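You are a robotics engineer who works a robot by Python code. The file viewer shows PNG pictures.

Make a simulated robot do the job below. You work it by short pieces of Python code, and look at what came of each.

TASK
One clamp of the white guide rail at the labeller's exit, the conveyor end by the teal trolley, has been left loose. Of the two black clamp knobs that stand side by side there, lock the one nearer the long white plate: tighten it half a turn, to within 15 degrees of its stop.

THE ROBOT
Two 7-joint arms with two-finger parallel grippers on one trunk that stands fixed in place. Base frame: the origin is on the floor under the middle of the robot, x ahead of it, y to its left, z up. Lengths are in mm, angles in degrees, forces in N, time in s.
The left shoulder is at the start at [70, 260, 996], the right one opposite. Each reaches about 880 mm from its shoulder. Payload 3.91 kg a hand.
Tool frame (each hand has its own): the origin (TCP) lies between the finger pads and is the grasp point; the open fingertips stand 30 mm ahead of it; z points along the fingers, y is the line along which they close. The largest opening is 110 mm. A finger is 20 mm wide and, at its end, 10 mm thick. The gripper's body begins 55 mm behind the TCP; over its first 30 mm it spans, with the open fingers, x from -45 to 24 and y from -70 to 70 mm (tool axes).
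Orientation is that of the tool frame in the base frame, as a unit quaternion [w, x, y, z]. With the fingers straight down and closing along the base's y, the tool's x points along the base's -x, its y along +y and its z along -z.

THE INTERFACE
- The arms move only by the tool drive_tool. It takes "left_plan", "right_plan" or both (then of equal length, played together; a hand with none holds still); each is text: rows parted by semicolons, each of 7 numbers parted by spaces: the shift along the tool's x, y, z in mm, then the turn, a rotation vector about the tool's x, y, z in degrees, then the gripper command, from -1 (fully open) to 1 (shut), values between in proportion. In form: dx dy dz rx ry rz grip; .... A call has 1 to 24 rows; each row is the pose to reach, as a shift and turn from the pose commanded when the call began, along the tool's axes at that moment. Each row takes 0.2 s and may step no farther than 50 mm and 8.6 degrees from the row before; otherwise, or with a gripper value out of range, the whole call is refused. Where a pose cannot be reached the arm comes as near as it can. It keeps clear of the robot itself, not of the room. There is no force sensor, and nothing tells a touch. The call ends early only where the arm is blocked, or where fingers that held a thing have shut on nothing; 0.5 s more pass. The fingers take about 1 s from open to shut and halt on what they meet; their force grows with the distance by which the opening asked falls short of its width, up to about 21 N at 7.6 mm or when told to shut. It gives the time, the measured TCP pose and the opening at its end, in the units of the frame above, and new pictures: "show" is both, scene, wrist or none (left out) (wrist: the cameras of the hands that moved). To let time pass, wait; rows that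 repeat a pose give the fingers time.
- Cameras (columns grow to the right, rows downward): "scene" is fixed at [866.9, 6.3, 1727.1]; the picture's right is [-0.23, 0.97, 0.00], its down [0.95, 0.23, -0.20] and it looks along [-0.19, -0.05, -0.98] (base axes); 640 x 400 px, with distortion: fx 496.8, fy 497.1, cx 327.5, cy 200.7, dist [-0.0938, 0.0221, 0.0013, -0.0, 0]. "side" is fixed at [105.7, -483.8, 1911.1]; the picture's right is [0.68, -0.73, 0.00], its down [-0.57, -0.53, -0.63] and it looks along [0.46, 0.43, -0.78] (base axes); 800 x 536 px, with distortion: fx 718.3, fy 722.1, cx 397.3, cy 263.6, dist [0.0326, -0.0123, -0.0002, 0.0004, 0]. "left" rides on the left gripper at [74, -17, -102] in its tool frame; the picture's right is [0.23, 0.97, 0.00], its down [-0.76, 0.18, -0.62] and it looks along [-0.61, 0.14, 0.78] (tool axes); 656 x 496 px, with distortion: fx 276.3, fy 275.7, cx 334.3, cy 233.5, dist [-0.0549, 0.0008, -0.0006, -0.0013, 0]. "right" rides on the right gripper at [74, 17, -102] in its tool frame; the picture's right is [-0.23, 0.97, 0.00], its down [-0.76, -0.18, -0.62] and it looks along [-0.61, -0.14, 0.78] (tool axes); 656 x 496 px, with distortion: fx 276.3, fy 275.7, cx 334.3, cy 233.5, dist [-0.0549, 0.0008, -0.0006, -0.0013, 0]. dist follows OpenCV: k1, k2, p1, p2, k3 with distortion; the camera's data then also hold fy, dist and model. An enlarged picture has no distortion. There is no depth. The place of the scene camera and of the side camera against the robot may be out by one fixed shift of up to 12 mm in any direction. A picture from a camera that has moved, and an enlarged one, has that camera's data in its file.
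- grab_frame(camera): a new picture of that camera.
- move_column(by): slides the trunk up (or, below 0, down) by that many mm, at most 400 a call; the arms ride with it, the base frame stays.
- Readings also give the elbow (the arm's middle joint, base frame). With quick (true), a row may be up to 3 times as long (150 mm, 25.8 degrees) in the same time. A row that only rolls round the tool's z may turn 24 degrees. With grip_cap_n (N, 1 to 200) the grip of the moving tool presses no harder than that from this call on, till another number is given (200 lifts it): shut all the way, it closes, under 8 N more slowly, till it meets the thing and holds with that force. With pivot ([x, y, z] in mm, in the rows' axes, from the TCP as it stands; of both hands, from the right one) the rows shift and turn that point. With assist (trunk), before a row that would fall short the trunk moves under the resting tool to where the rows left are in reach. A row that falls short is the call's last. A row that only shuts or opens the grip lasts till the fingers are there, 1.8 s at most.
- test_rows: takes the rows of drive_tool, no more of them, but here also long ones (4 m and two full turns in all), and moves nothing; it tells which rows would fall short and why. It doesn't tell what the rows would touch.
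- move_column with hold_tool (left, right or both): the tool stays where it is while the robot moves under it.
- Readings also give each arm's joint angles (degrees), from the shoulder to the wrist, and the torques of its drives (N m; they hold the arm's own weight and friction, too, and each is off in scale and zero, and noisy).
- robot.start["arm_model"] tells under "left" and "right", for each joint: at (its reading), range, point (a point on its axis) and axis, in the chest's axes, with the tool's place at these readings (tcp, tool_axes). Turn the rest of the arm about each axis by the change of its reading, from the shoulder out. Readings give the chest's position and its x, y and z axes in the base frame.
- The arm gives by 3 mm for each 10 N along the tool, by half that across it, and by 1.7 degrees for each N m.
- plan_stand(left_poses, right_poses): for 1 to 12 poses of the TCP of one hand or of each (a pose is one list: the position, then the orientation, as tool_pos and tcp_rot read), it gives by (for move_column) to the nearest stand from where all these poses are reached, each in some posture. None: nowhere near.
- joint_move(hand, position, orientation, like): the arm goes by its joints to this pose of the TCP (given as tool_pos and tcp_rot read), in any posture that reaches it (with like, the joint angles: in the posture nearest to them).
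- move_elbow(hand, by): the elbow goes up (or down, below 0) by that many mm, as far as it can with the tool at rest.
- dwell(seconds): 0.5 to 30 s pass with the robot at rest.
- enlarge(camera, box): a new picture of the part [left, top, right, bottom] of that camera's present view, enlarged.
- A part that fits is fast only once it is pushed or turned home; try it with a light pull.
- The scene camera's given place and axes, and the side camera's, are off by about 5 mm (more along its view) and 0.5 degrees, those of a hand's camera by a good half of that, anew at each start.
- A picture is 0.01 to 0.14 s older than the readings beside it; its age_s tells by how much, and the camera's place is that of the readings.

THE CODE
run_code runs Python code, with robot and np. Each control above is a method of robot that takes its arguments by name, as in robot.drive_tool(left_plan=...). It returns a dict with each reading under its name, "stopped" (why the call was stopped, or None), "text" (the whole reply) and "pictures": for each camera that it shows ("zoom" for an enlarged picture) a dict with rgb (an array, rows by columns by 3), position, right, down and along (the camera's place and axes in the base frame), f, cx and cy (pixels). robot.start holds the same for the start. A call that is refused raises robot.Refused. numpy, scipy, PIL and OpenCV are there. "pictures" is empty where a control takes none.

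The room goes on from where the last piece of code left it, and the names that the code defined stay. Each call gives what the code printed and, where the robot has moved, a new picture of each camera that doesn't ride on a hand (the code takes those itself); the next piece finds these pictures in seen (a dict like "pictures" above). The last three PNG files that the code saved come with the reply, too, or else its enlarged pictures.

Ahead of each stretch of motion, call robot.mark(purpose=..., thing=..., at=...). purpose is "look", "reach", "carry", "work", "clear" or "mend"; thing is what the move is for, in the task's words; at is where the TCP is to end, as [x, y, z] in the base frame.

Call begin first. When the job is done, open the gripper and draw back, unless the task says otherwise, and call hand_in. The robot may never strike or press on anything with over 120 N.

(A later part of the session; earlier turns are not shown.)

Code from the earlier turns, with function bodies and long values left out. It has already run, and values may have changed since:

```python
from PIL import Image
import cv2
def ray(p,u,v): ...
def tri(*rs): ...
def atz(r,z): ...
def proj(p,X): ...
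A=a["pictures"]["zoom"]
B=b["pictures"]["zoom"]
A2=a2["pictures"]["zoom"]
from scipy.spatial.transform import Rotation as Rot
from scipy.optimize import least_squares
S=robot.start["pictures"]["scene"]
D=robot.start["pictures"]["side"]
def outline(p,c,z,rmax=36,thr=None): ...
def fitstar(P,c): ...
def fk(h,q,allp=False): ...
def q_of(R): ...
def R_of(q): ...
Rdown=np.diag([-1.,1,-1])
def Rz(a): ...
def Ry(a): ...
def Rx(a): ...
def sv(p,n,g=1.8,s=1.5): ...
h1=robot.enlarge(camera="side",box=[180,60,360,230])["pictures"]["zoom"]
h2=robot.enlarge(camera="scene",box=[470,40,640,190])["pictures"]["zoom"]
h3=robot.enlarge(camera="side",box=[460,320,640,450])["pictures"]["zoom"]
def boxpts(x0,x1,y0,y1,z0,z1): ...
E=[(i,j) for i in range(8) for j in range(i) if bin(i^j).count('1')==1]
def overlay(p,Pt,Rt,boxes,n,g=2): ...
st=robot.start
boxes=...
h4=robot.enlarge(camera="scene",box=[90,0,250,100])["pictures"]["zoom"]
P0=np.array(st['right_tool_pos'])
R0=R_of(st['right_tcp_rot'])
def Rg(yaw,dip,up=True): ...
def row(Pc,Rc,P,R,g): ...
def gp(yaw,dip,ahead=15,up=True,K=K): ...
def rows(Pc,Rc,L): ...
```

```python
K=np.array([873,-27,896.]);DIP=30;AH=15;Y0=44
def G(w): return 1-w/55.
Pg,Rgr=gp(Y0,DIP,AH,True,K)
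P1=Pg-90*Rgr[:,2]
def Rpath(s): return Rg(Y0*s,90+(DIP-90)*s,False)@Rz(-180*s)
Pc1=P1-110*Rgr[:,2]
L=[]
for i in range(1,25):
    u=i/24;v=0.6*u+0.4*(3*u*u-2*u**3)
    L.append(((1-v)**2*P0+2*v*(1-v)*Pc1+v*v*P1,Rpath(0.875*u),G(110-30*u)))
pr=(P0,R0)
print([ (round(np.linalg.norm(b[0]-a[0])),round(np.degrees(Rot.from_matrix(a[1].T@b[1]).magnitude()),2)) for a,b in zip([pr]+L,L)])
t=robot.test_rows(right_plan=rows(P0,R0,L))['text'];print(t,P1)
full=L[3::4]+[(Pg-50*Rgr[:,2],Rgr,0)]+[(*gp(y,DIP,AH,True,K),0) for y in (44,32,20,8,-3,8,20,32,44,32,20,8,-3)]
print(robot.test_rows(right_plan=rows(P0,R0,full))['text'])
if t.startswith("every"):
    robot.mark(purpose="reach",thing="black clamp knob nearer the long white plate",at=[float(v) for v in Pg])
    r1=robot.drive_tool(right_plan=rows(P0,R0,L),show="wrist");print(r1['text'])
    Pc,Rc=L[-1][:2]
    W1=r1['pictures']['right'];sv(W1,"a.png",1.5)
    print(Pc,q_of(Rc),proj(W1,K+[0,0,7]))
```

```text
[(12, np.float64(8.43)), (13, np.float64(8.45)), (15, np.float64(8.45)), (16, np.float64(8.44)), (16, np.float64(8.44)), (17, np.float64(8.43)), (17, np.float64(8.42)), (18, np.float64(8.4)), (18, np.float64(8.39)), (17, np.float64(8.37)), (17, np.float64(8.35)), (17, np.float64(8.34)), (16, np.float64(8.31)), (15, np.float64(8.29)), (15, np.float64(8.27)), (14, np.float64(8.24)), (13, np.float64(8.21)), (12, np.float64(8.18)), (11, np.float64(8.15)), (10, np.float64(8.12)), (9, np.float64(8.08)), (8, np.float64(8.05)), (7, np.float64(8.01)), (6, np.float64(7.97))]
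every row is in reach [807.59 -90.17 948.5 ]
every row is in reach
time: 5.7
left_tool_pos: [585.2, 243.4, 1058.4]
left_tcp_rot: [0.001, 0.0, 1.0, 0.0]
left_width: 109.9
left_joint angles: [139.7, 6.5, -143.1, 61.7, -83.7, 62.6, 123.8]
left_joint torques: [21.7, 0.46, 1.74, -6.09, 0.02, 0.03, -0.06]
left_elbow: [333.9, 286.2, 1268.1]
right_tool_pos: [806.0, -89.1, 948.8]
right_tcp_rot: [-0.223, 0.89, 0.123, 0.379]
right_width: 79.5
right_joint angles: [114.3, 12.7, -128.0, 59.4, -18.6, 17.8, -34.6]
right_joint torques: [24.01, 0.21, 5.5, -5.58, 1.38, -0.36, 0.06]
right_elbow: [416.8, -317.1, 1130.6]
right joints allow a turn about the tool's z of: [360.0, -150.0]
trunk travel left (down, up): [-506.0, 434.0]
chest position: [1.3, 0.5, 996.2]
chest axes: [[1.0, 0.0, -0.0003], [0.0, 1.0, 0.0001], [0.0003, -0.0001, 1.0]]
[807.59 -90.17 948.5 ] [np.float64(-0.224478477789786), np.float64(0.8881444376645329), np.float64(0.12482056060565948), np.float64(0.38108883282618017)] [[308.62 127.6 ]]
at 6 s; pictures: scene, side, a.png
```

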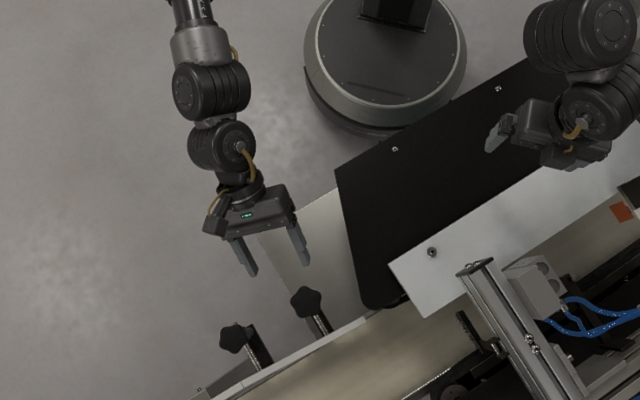

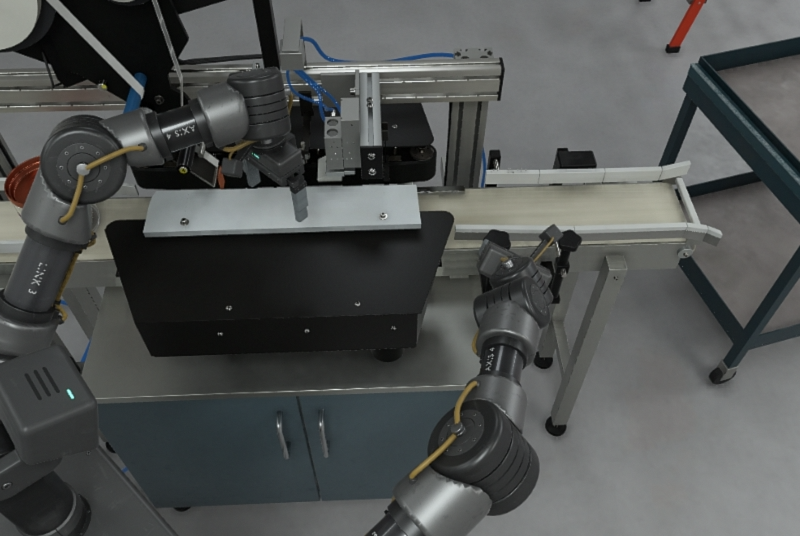

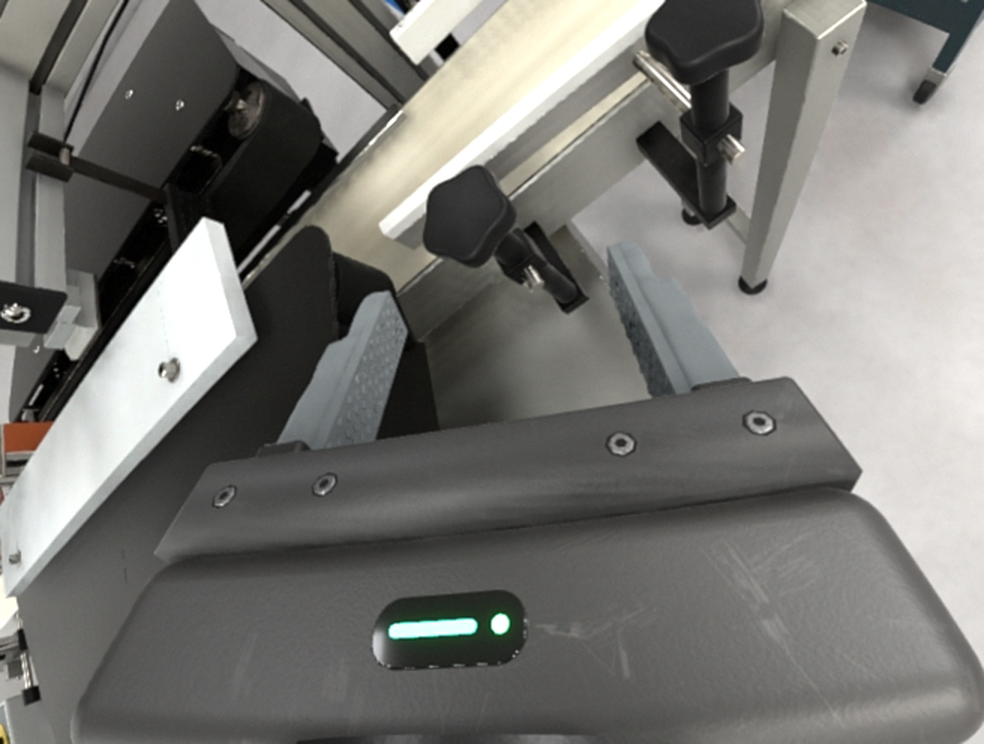

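```python
Z1=robot.enlarge(camera="right",box=[250,90,382,190])["pictures"]["zoom"];sv(Z1,"a.png",2.5,2)
Z2=robot.enlarge(camera="scene",box=[200,200,380,330])["pictures"]["zoom"]
Pm,Rm=np.array(r1['right_tool_pos']),R_of(r1['right_tcp_rot'])
w=79.5/2
bx=[(-22,22,-53,53,-100,-55),(-45,-24,-16,16,-100,-60),(62,92,2,32,-122,-92),(-10,10,-w-10,-w,-40,30),(-10,10,w,w+10,-40,30)]
overlay(Z2,Pm,Rm,bx,"b.png")
Z3=robot.enlarge(camera="right",box=[90,60,510,330])["pictures"]["zoom"]
overlay(Z3,Pm,Rm,bx[3:],"c.png",1.7)
for z in (Z1,Z2,Z3): print({k:(v if k!='rgb' else v.shape) for k,v in z.items()})
```

```text
{'position': array([ 799.1, -153. , 1060.4]), 'right': array([ 0.22, -0.86, -0.46]), 'down': array([-0.97, -0.19, -0.12]), 'along': array([ 0.01,  0.48, -0.88]), 'f': 1346.8, 'cx': 418.5, 'cy': 714.1, 'age_s': 0.085, 'rgb': (502, 656, 3)}
{'position': array([ 866.9,    6.3, 1727.1]), 'right': array([-0.23,  0.97,  0.  ]), 'down': array([ 0.95,  0.23, -0.2 ]), 'along': array([-0.19, -0.05, -0.98]), 'f': 1499.7, 'cx': 434.9, 'cy': 2.2, 'age_s': 0.098, 'rgb': (397, 640, 3)}
{'position': array([ 799.1, -153. , 1060.4]), 'right': array([ 0.22, -0.86, -0.46]), 'down': array([-0.97, -0.19, -0.12]), 'along': array([ 0.01,  0.48, -0.88]), 'f': 405.3, 'cx': 384.4, 'cy': 312.6, 'age_s': 0.085, 'rgb': (502, 656, 3)}
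at 6 s; pictures: a.png, b.png, c.png
```

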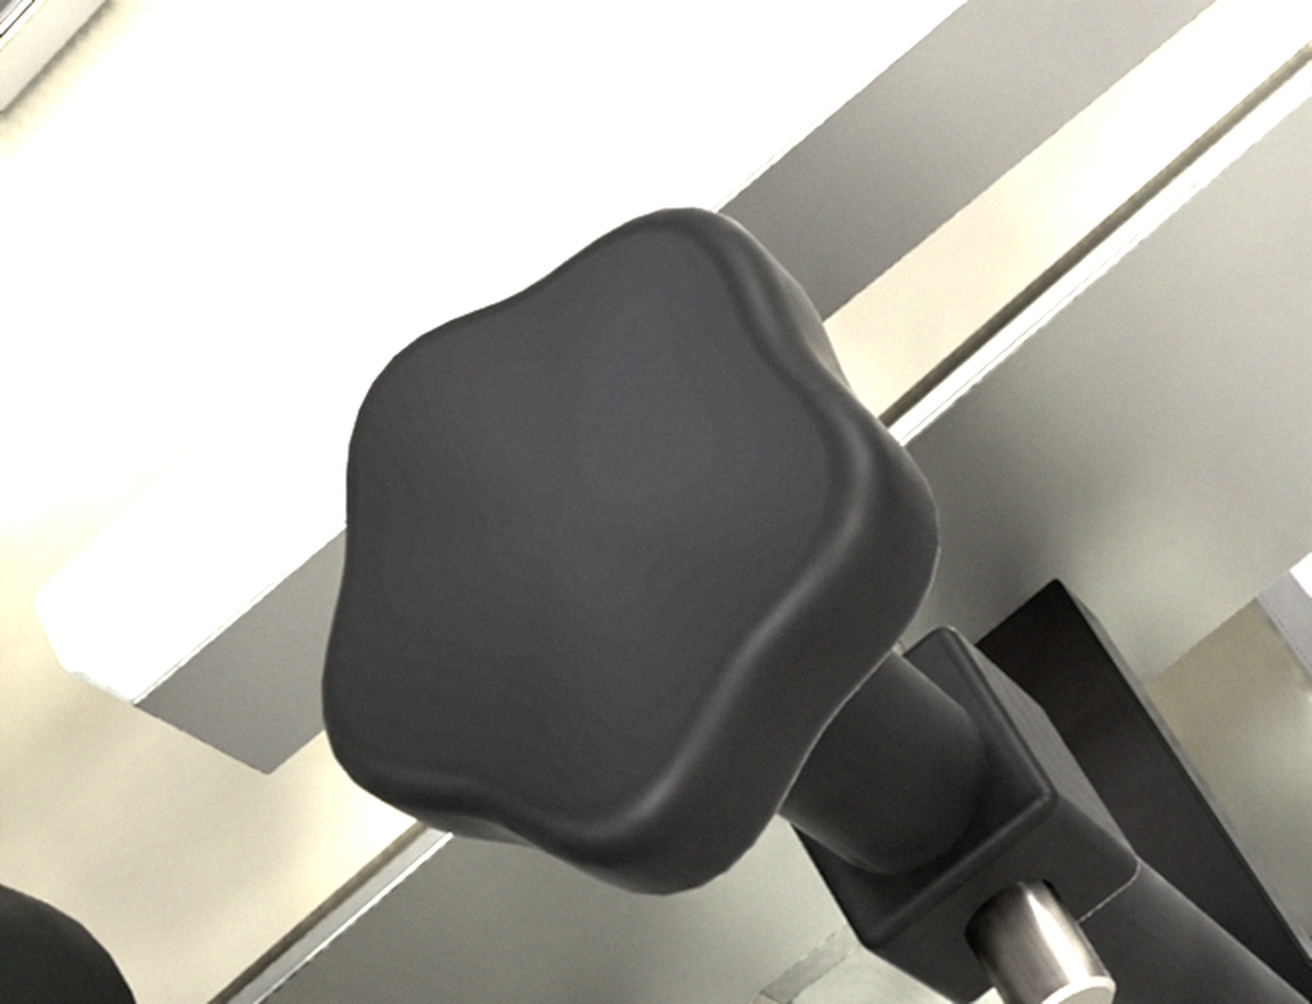

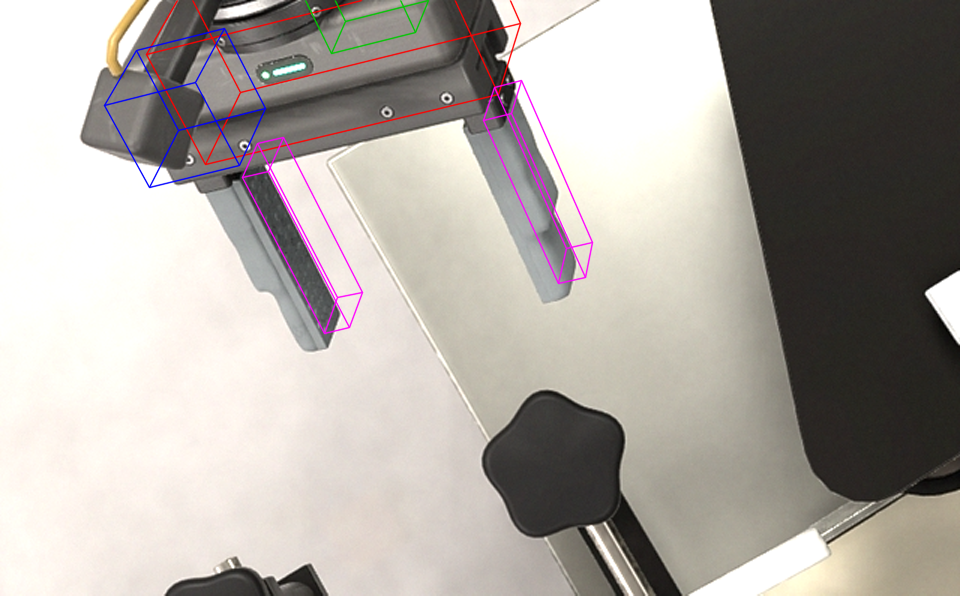

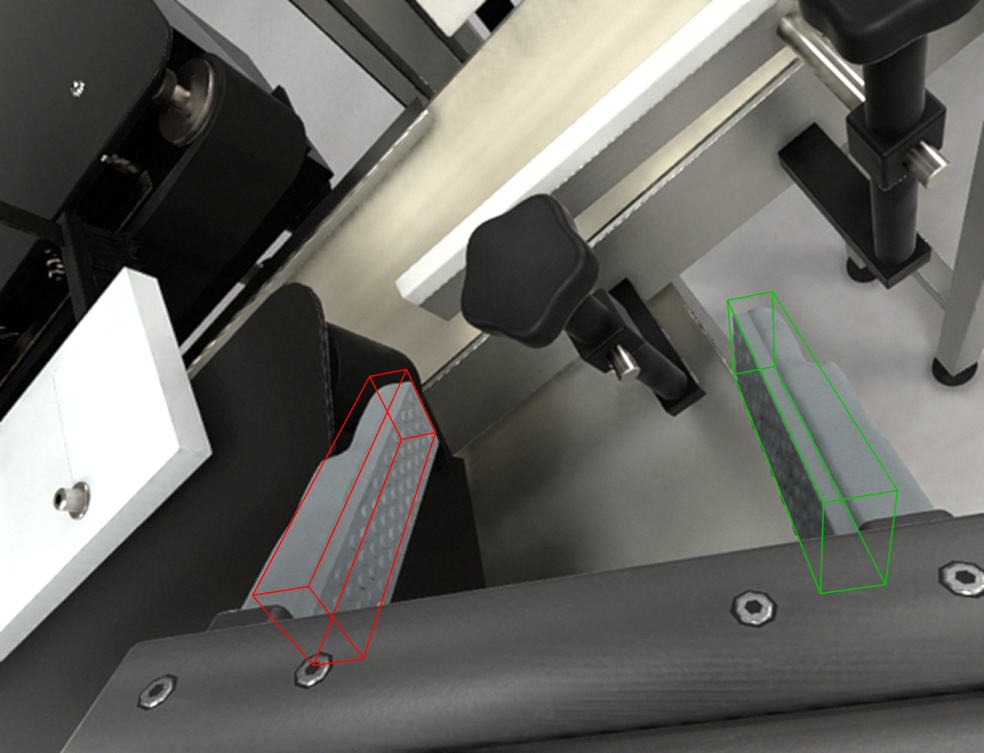

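```python
F1=robot.enlarge(camera="right",box=[215,170,325,253])["pictures"]["zoom"]
F2=robot.enlarge(camera="right",box=[365,140,475,223])["pictures"]["zoom"]
F3=robot.enlarge(camera="scene",box=[225,230,331,296])["pictures"]["zoom"]
overlay(F1,Pm,Rm,bx[3:],"a.png",1.7);overlay(F2,Pm,Rm,bx[3:],"b.png",1.7);overlay(F3,Pm,Rm,bx[3:],"c.png",1.7)
tips=np.array([[10,-w,30],[-10,-w,30],[10,w,30],[-10,w,30]])
for F in (F1,F2,F3): print(F['f'],proj(F,Pm+tips@Rm.T)*1.5)
```

```text
1627.9 [[ 381.45  171.94]
 [ 499.71  428.68]
 [1673.13 -103.53]
 [1697.39  194.35]]
1599.2 [[-939.38  443.46]
 [-823.21  695.67]
 [ 329.52  172.85]
 [ 353.35  465.47]]
2962.2 [[739.85 290.86]
 [756.39 220.97]
 [328.2  378.58]
 [352.92 308.66]]
at 6 s; pictures: a.png, b.png, c.png
```

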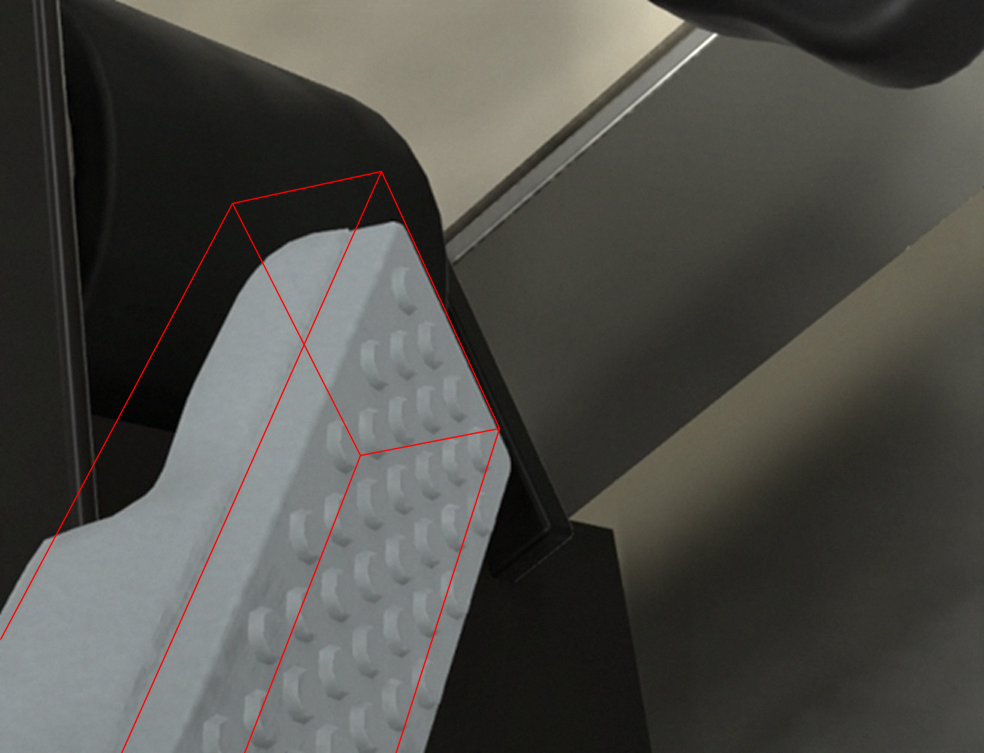

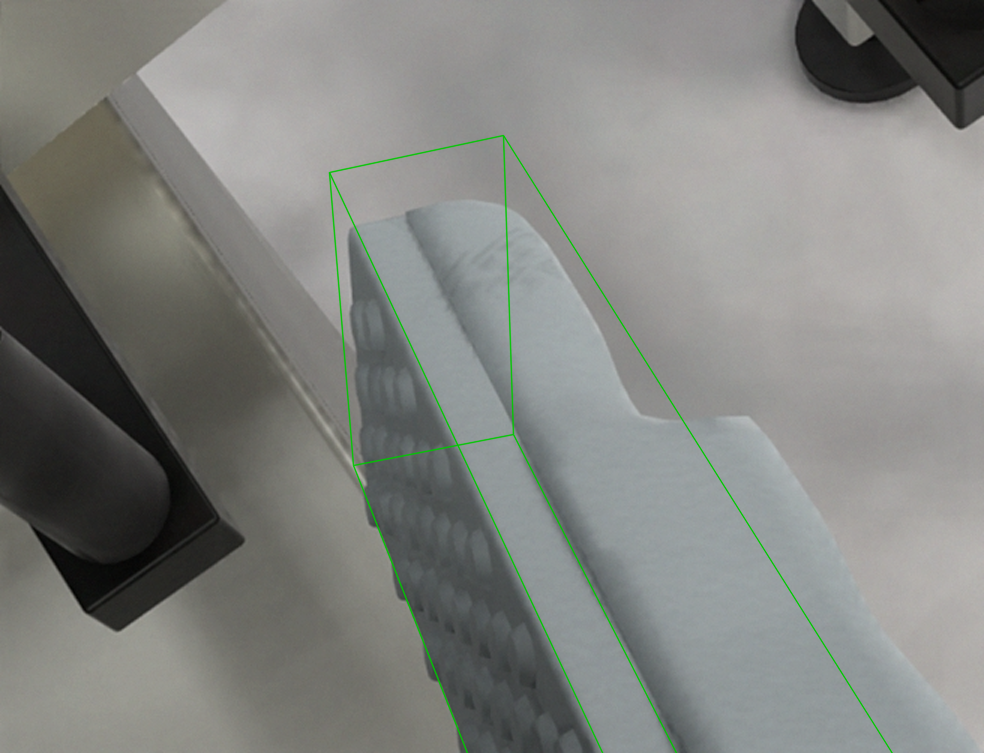

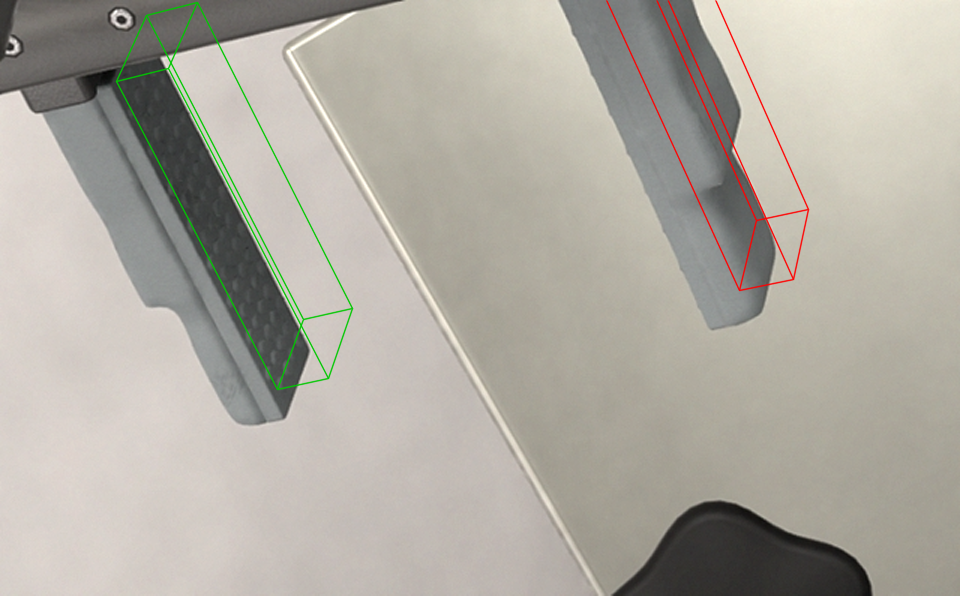

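```python
from scipy.ndimage import map_coordinates
def corr(p,x):
    q=dict(p);M=np.stack([p['right'],p['down'],p['along']],1)
    q['position']=p['position']+M@x[:3];M2=M@Rot.from_rotvec(np.radians(x[3:6])).as_matrix()
    q['right'],q['down'],q['along']=M2.T;return q
def star(c,r0,am,ph,z,n=360):
    t=np.linspace(0,2*np.pi,n,endpoint=False);r=r0+am*np.cos(5*(t-np.radians(ph)))
    return np.stack([c[0]+r*np.cos(t),c[1]+r*np.sin(t),np.full(n,z)],1)
def edgepts(p,c0,thr,rmin,rmax,angs):
    g=cv2.GaussianBlur(p['rgb'].astype(np.float32).mean(2),(0,0),0.8);out=[]
    rr=np.arange(rmin,rmax,0.25)
    for a_ in angs:
        t=np.radians(a_);v=map_coordinates(g,[c0[1]+rr*np.sin(t),c0[0]+rr*np.cos(t)],order=1)
        i=np.argmax(v>thr)
        if 10<i<len(v)-16:
            gr=np.gradient(v);j=i-10+np.argmax(gr[i-10:i+15]);out.append((t,rr[j]))
    return np.array(out)
def sil(p,c0,ts,c,r0,am,ph,zt,h,f=2.5):
    best=np.zeros(len(ts))
    for a_ in (0,20,40,60,90):
        dr=f*(1-np.cos(np.radians(a_)));dz=f*(1-np.sin(np.radians(a_)))
        for z in (zt-dz,zt-h+dz):
            uv=proj(p,star(c,r0-dr,am,ph,z))-c0
            best=np.maximum(best,np.interp(ts,np.arctan2(uv[:,1],uv[:,0]),np.hypot(*uv.T),period=2*np.pi))
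    return best
cW=np.array([315,275.]);eW=edgepts(Z1,cW,58,100,220,list(range(62,378,3)))
cS=np.array([310,193.]);eS=edgepts(A2,cS,50,60,130,list(range(75,378,3)))
tp=Pm+np.array([[9.7,-w-.6,29.7],[-9.7,-w-.6,29.7],[9.7,w+.6,29.7],[-9.7,w+.6,29.7]])@Rm.T
def res(x):
    xw,xs,xd,k=x[:6],x[6:12],x[12:18],x[18:]
    r=[xw/[2.5,2.5,4,.25,.25,.25],xs/[7,7,10,.4,.4,.4],xd/[7,7,10,.4,.4,.4]]
    r+=[(proj(corr(F1,xw),tp[:2])*1.5-[[402,220],[512,463]]).ravel()/7,(proj(corr(F2,xw),tp[2])*1.5-[351,228]).ravel()/7]
    r+=[(proj(corr(F3,xs),tp[[0,2,3]])*1.5-[[711,330],[286,420],[310,351]]).ravel()/3]
    r+=[(sil(corr(Z1,xw),cW,eW[:,0],k[:2],*k[2:])-eW[:,1])/2,(sil(corr(A2,xs),cS,eS[:,0],k[:2],*k[2:])-eS[:,1])/2]
    r+=[(proj(corr(B,xd),[k[0],k[1],k[5]])[0]-[221,208])/3]
    for o in ([ray(corr(S,xs),389,264),ray(corr(D,xd),421,224),ray(corr(Z3,xw),181/1.5,447/1.5)],[ray(corr(A,xs),195,177),ray(corr(B,xd),584,405),ray(corr(Z3,xw),938/1.5,174/1.5)]):
        r+=[np.array(tri(*o)[1])/1.5]
    return np.concatenate(r)
s=least_squares(res,np.r_[np.zeros(18),867,-22,24.8,2.1,-9.2,903,15],loss='soft_l1',x_scale=1,diff_step=None)
XW,XS,XD,KN=s.x[:6],s.x[6:12],s.x[12:18],s.x[18:]
print(XW,XS,XD,KN,s.cost,len(eW),len(eS),sep="\n")
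Sc,Dc=corr(S,XS),corr(D,XD)
print("blk corner",tri(ray(Sc,335,170),ray(Dc,421,314)))
print("white corner",tri(ray(Sc,389,264),ray(Dc,421,224),ray(corr(Z3,XW),181/1.5,447/1.5)))
# plate edge: plane from scene edge, intersect wrist ray
o,d1=ray(corr(Z2,XS),712/1.5,0);_,d2=ray(corr(Z2,XS),805/1.5,450/1.5);n=np.cross(d1,d2)
for uv in ((33,0),(78,520)):
    ow,dw=ray(corr(F1,XW),uv[0]/1.5,uv[1]/1.5);print("plate edge",ow+dw*((o-ow)@n)/(dw@n))
```

```text
[-1.15 -2.25 -2.66 -0.04  0.02  0.05]
[ 3.9  -2.81 15.2   0.2   0.05 -0.16]
[-0.87  1.18  0.42 -0.08 -0.13  0.17]
[866.02 -23.8   24.55   2.1   -8.92 900.59  12.21]
48.05625289716299
82
101
blk corner (array([643.  , -31.56, 902.39]), [np.float64(1.532916358022744), np.float64(1.5329163580227783)])
white corner (array([778.2 ,  88.6 , 930.04]), [np.float64(0.73252544380368), np.float64(1.0648170461338642), np.float64(0.5997479710205819)])
plate edge [836.24  58.29 907.08]
plate edge [788.27  36.13 906.27]
at 6 s; pictures: none, as the robot has not moved
```

```python
def drawk(p,k,n,g=2.5,sc=2):
    im=np.clip(p["rgb"].astype(float)*g,0,255).astype(np.uint8);im=cv2.resize(im,None,fx=sc,fy=sc,interpolation=cv2.INTER_CUBIC)
    for dr,z,col in ((2.5,k[5],(255,0,0)),(0,k[5]-2.5,(0,255,0)),(0,k[5]-k[6]+2.5,(0,128,255))):
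        cv2.polylines(im,[np.int32((proj(p,star(k[:2],k[2]-dr,k[3],k[4],z))+0.25)*sc)],True,col,1,cv2.LINE_AA)
    Image.fromarray(im).save(n)
rr_=res(s.x);print(rr_[18:30]);print(rr_[30:30+82]);print(rr_[-8:])
drawk(corr(Z1,XW),KN,"a.png")
e0=np.array([836.2,58.3]);ed=np.array([np.cos(np.radians(24.8)),np.sin(np.radians(24.8))]);en=np.array([-ed[1],ed[0]])
def surf(b,n=13):
    g=np.stack(np.meshgrid(*[np.linspace(b[2*i],b[2*i+1],n) for i in range(3)]),-1).reshape(-1,3);return g
parts={'body':surf((-23,24,-54,54,-102,-55)),'box':surf((-45,-23,-17,17,-102,-58)),'fing':surf((-11,11,-52,52,-60,0))}
def clear(P,R):
    o={}
    for k,v in parts.items():
        X=P+v@R.T;dn=-(X[:,:2]-e0)@en;dz=X[:,2]-907
        o[k]=round(float(np.min(np.where((dn<0)&(dz<0),np.maximum(dn,dz),np.hypot(np.maximum(dn,0),np.maximum(dz,0))))),1)
    return o
K=np.array([866,-23.8,895.5])
for dip in (30,33,36):
    for y in (5,-2,-8,-14): print(dip,y,clear(*gp(y,dip,15,True,K)))
    Pg,Rgr=gp(44,dip,15,True,K)
    ys=(44,46,48,50,52,54,56,40,25,10,4,0,-2,-4,-6,-8,-10,-12,-14,-16,-18,-20)
    print(robot.test_rows(right_plan=rows(Pc,Rc,[(Pg-50*Rgr[:,2],Rgr,0)]+[(*gp(y,dip,15,True,K),0) for y in ys]))['text'])
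print(dict(zip(range(2,30),ys)))
```

```text
[-0.01  0.21  0.25  0.05 -0.46 -0.4  -0.06  0.26 -0.32 -0.07  0.17 -0.3 ]
[ -0.28  -0.22  -0.34  -0.04  -0.17  -0.18  -0.21  -0.18   0.02  -0.07   0.14  -1.15  -0.36   0.31   0.12   0.43   0.21   0.3    0.58   0.26   0.3
  -0.13   0.01  -0.    -0.69  -0.47   0.09   0.22   0.15   0.19   0.26   0.37   0.44   0.28   0.19   0.24   0.15   0.     0.04   0.11  -0.04  -0.03
  -0.1   -0.21  -0.07  -0.35  -0.47  -0.42  -0.24  -0.31  -0.33  -0.38  -0.36  -0.32  -0.2   -0.1    0.11  -0.08   0.4    0.24   0.14   0.11   0.31
   0.32   0.12  -0.39  -0.57   0.29   0.24   0.46   0.25  -0.76   4.39   3.13   1.86   0.87   0.13  -0.23   0.56  -0.24  -0.41 -33.36]
[0.75 0.44 0.49 0.71 0.4  0.85 0.68 0.21]
30 5 {'body': 12.0, 'box': 30.2, 'fing': 20.7}
30 -2 {'body': 7.3, 'box': 17.9, 'fing': 17.2}
30 -8 {'body': 4.4, 'box': 9.6, 'fing': 15.1}
30 -14 {'body': 3.6, 'box': 3.3, 'fing': 13.8}
right hand would fall short: row 8 (row 8: the arm is stretched; short by 3.0 mm and 4.0 degrees; no clear posture reaches the last pose from here; with assist the robot looks for a place from which the rows are in reach)
33 5 {'body': 14.1, 'box': 32.9, 'fing': 22.4}
33 -2 {'body': 9.9, 'box': 21.9, 'fing': 19.4}
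33 -8 {'body': 7.9, 'box': 14.1, 'fing': 17.5}
33 -14 {'body': 7.3, 'box': 8.0, 'fing': 16.4}
right hand would fall short: row 7, 8, 23 (row 7: the arm is stretched; short by 3.0 mm and 4.0 degrees; no clear posture reaches the last pose from here; with assist the robot looks for a place from which the rows are in reach)
36 5 {'body': 16.6, 'box': 36.0, 'fing': 24.0}
36 -2 {'body': 13.2, 'box': 25.7, 'fing': 21.3}
36 -8 {'body': 11.6, 'box': 18.2, 'fing': 19.7}
36 -14 {'body': 11.1, 'box': 12.0, 'fing': 18.8}
right hand would fall short: row 6, 7, 8, 9, 16, 17, 18, 19, 20, 21, 22, 23 (row 6: the arm is stretched; short by 3.0 mm and 4.0 degrees; no clear posture reaches the last pose from here; with assist the robot looks for a place from which the rows are in reach)
{2: 44, 3: 46, 4: 48, 5: 50, 6: 52, 7: 54, 8: 56, 9: 40, 10: 25, 11: 10, 12: 4, 13: 0, 14: -2, 15: -4, 16: -6, 17: -8, 18: -10, 19: -12, 20: -14, 21: -16, 22: -18, 23: -20}
at 6 s; pictures: scene, side, a.png
```

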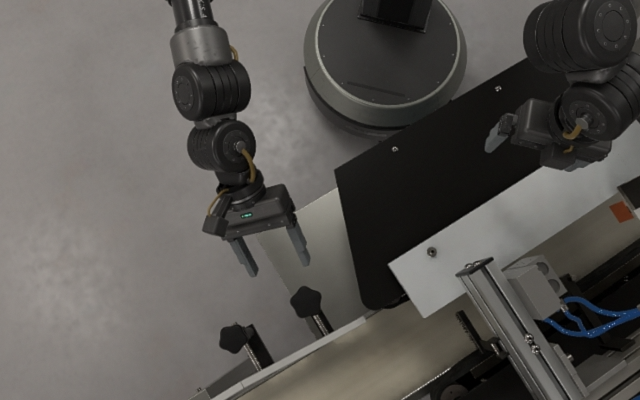

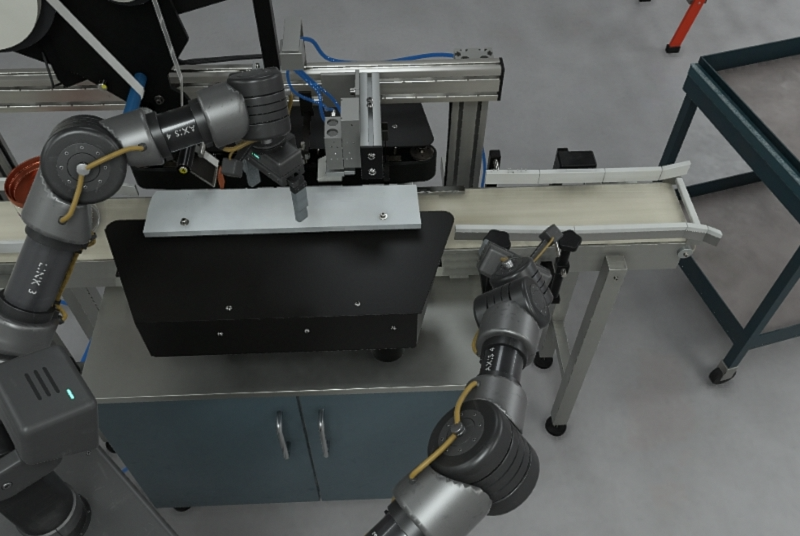

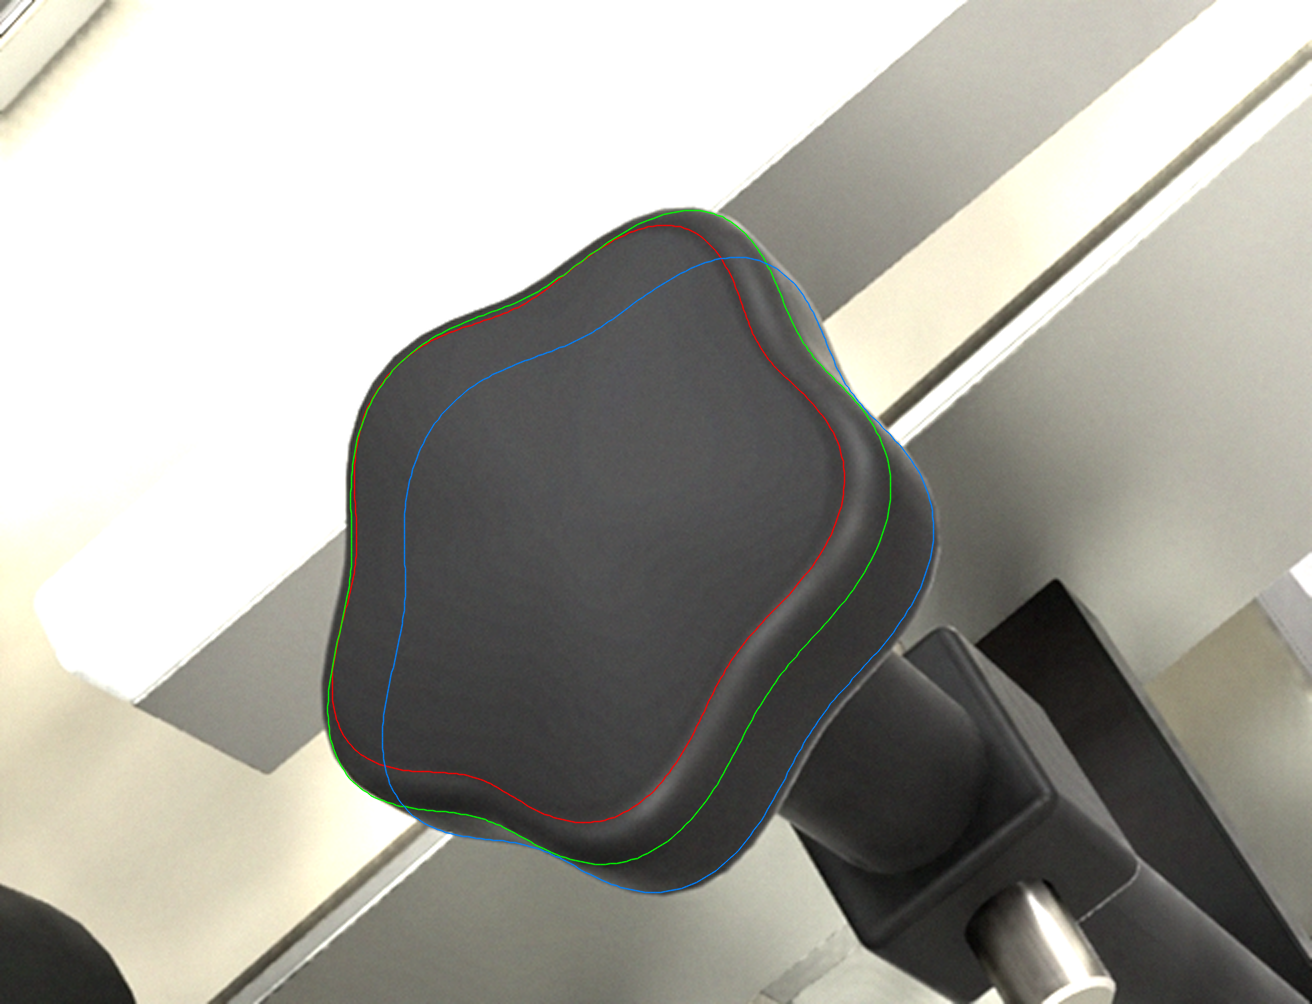

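```python
DIP=34;AH=15
from scipy.spatial.transform import Slerp
def latoff(ph,yaw):
    X=star([0,0],KN[2],KN[3],ph,0)[:,:2];l=np.array([-np.sin(np.radians(yaw)),np.cos(np.radians(yaw))])
    v=X@l;return (v.max()+v.min())/2,v.max()-v.min()
def gpo(yaw,off):
    P,R=gp(yaw,DIP,AH,True,K);return P-off*R[:,1],R
off,wd=latoff(-9,45);print(off,wd)
Pg,Rgr=gpo(45,off)
Pc,Rc=Pm.copy(),Rm.copy()
sl=Slerp([0,1],Rot.from_matrix([Rc,Rgr]))
L=[(Pc+(Pg-Pc)*v,sl(min(1,(i+1)/4)).as_matrix(),G(80)) for i,v in enumerate((.09,.2,.34,.5,.66,.8,.91,.97,1))]
print([clear(*l[:2]) for l in L[::2]])
robot.mark(purpose="reach",thing="black clamp knob nearer the long white plate",at=[float(v) for v in Pg])
def go(L,**kw):
    global Pc,Rc
    r=robot.drive_tool(right_plan=rows(Pc,Rc,L),show="wrist",**kw)
    Pc,Rc=L[-1][:2]
    R=R_of(r['right_tcp_rot'])
    print("stopped",r['stopped'],"t",r['time'],"pos",r['right_tool_pos'],"err",np.array(r['right_tool_pos'])-Pc,"roterr",np.degrees(Rot.from_matrix(R@Rc.T).as_rotvec()),"yaw",np.degrees(np.arctan2(R[1,2],R[0,2])).round(2),"w",r['right_width'])
    print(r['right_joint angles'],r['right_joint torques'],r['chest position'],r['left_tool_pos'])
    return r
r2=go(L)
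sv(r2['pictures']['right'],"a.png",1.6)
Z4=robot.enlarge(camera="right",box=[250,130,450,280])["pictures"]["zoom"];drawk(corr(Z4,XW),KN,"b.png")
Z5=robot.enlarge(camera="scene",box=[255,265,361,331])["pictures"]["zoom"];drawk(corr(Z5,XS),KN,"c.png",2)
```

```text
1.6090134912850864 50.062510592251584
[{'body': 99.2, 'box': 115.8, 'fing': 78.3}, {'body': 86.5, 'box': 115.6, 'fing': 65.1}, {'body': 73.9, 'box': 108.6, 'fing': 53.1}, {'body': 63.4, 'box': 98.8, 'fing': 42.9}, {'body': 59.7, 'box': 95.5, 'fing': 39.3}]
stopped None t 7.9 pos [856.7, -32.8, 905.6] err [ 0.63 -1.34  1.71] roterr [ 0.2  -0.16  0.35] yaw 45.37 w 79.5
[98.9, -1.8, -128.2, 24.4, -10.2, 34.1, -63.0] [25.94, 0.69, 2.16, -5.58, 1.54, -0.31, 0.05] [-0.0, -0.7, 996.3] [585.1, 243.5, 1058.5]
at 8 s; pictures: scene, side, a.png, b.png, c.png
```

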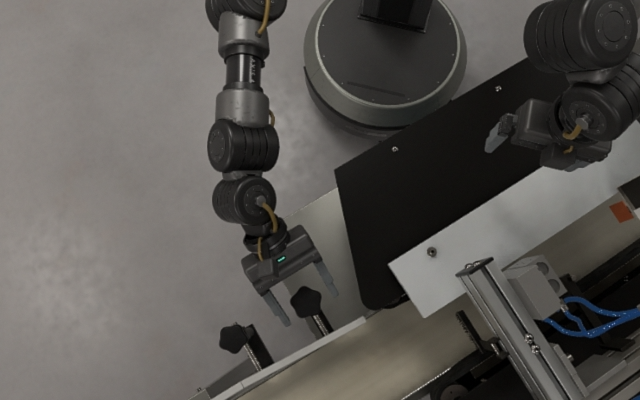

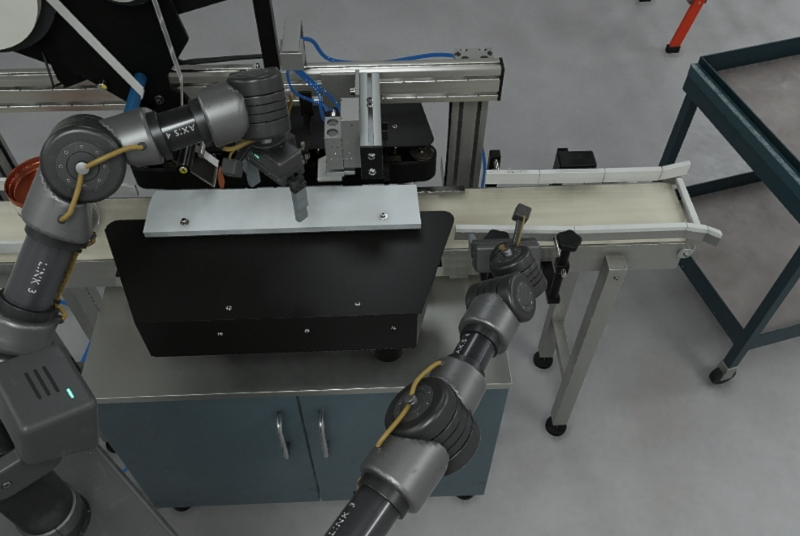

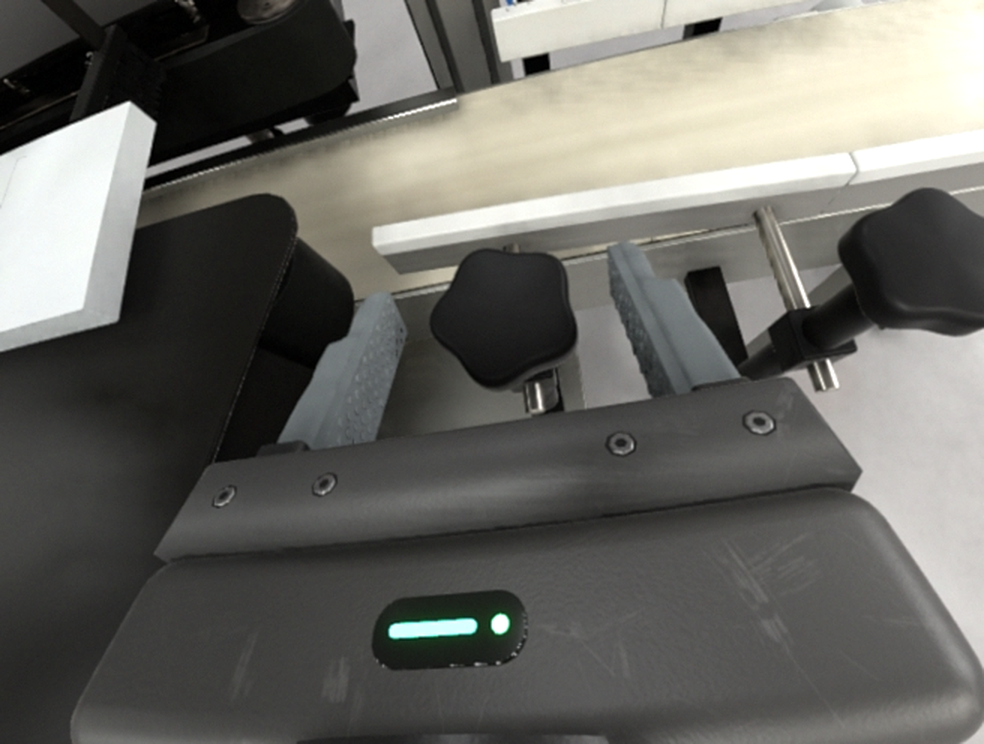

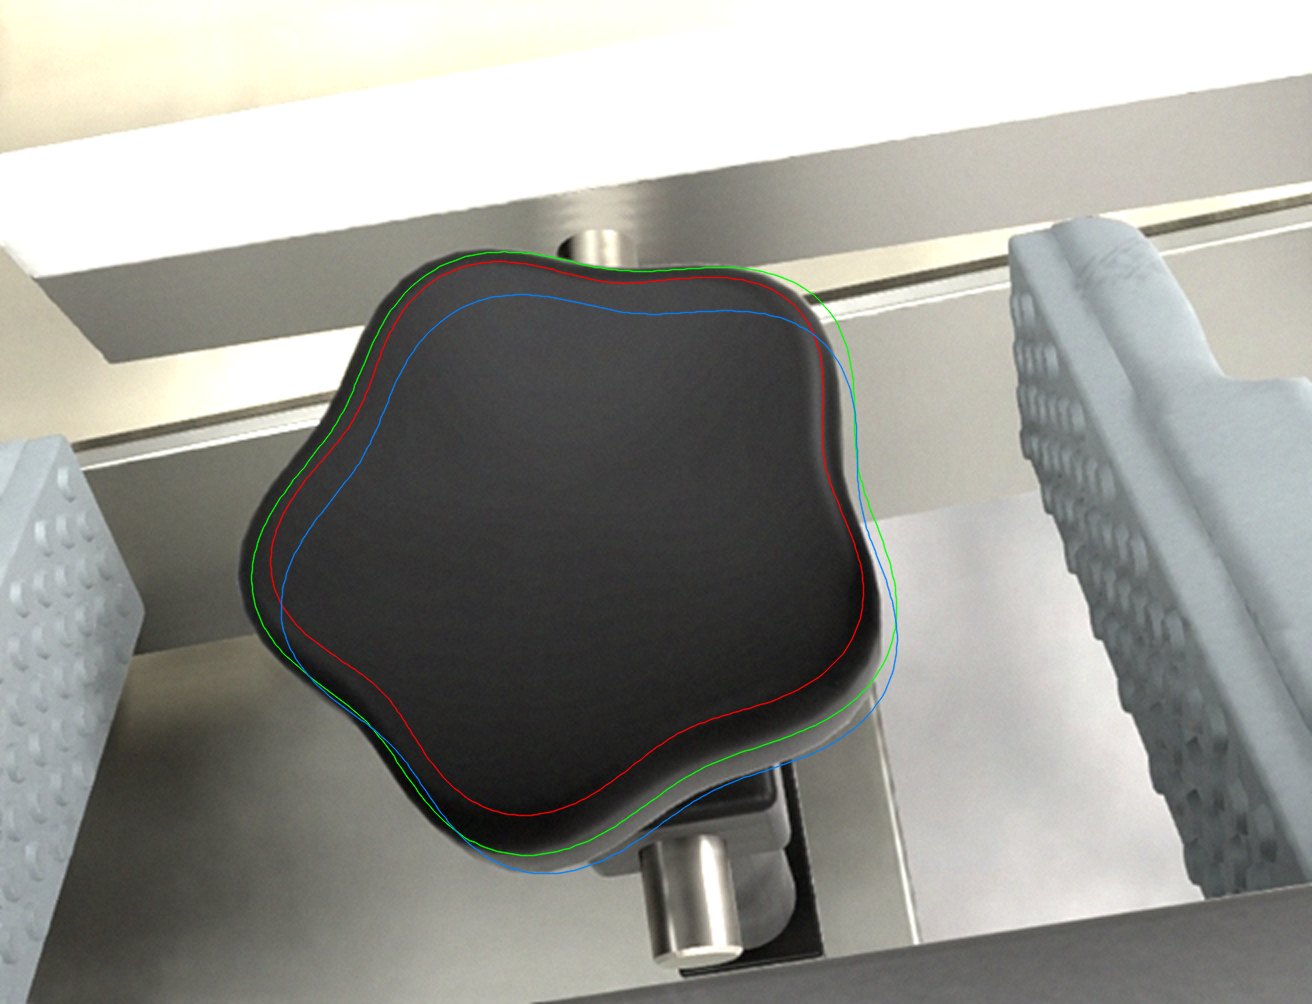

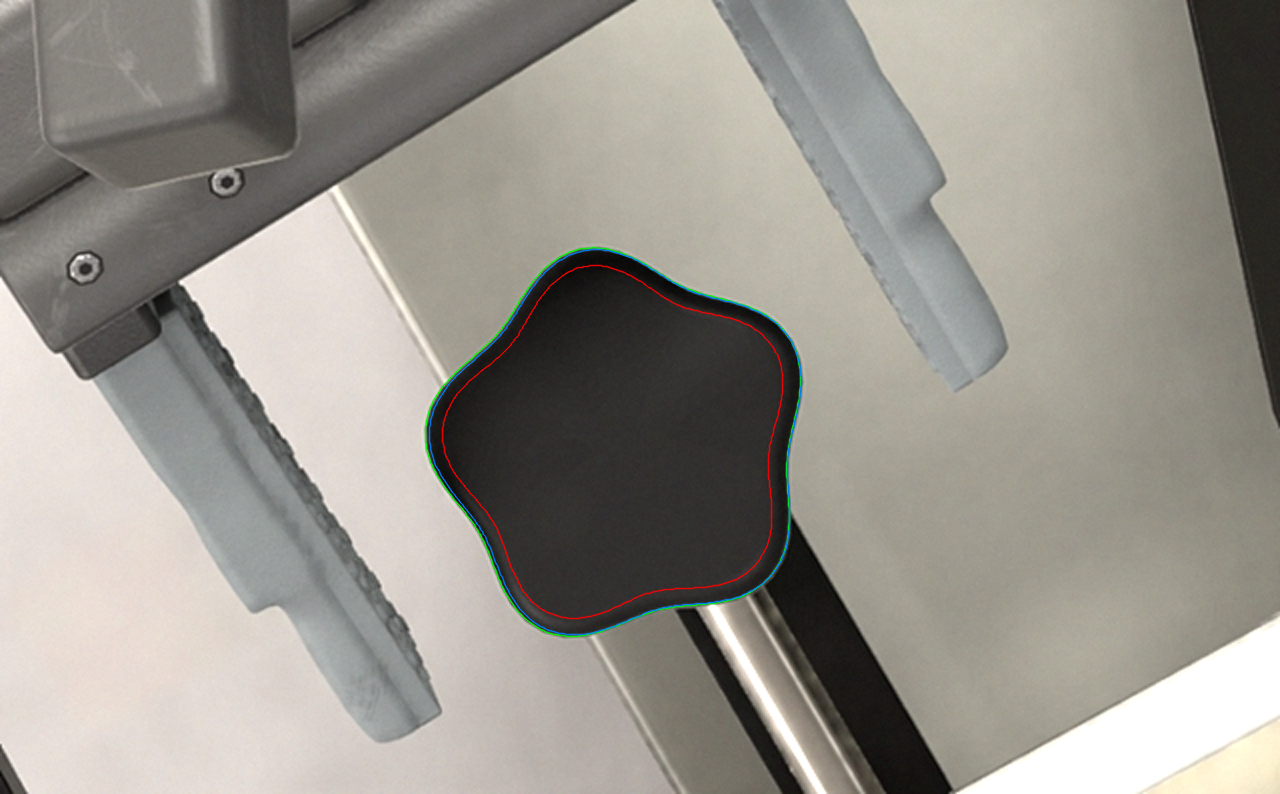

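```python
def knob_angle(n="c.png"):
    z=robot.enlarge(camera="scene",box=[255,265,361,331])["pictures"]["zoom"];p=corr(z,XS)
    P=outline(p,KN[:2],KN[5]-2.5,rmax=29,thr=45)
    best=None
    for ph in range(0,72,12):
        def rs(x):
            d=P-x[:2];return np.hypot(*d.T)-(KN[2]+KN[3]*np.cos(5*(np.arctan2(d[:,1],d[:,0])-np.radians(x[2]))))
        s=least_squares(rs,[KN[0],KN[1],ph+.1],loss='cauchy',f_scale=0.15)
        if best is None or s.cost<best.cost: best=s
    k=KN.copy();k[:2]=best.x[:2];k[4]=best.x[2];drawk(p,k,n,2,2)
    print("knob",best.x[:2],"phase",round(best.x[2]%72,2),"n",len(P),"med",np.median(abs(best.fun)).round(3))
    return best.x[2]%72
PH0=knob_angle()
def ease(n): 
    u=np.arange(1,n+1)/n;return 0.35*u+0.65*(3*u*u-2*u**3)
def stroke(y0,y1,off,n=10):
    return [(Pc,Rc,1)]+[(*gpo(y0+(y1-y0)*v,off),1) for v in ease(n)]
L=stroke(45,-2,off)
t=robot.test_rows(right_plan=rows(Pc,Rc,L))['text'];print(t,clear(*L[-1][:2]))
TH="black clamp knob nearer the long white plate"
if t.startswith("every"):
    robot.mark(purpose="work",thing=TH,at=[float(v) for v in L[-1][0]])
    r3=go(L);sv(r3['pictures']['right'],"a.png",1.6)
    ph=knob_angle();print("turned cw",(PH0-ph)%72)
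    sv(robot.enlarge(camera="side",box=[400,190,580,310])["pictures"]["zoom"],"b.png",2)
```

```text
knob [866.04 -23.74] phase 62.91 n 112 med 0.036
every row is in reach {'body': 10.1, 'box': 22.0, 'fing': 18.8}
stopped None t 11.0 pos [852.5, -24.2, 904.6] err [-1.13 -2.44  0.71] roterr [0.15 0.05 0.  ] yaw -1.89 w 51.3
[99.4, -19.3, -128.3, 14.5, -44.8, 2.6, -38.4] [24.21, 0.37, 0.17, -5.22, 1.86, -0.44, 0.08] [-0.1, -1.0, 996.4] [584.2, 243.4, 1058.0]
knob [866.03 -23.75] phase 14.55 n 117 med 0.057
turned cw 48.357873729990935
at 11 s; pictures: scene, side, a.png, c.png, b.png
```

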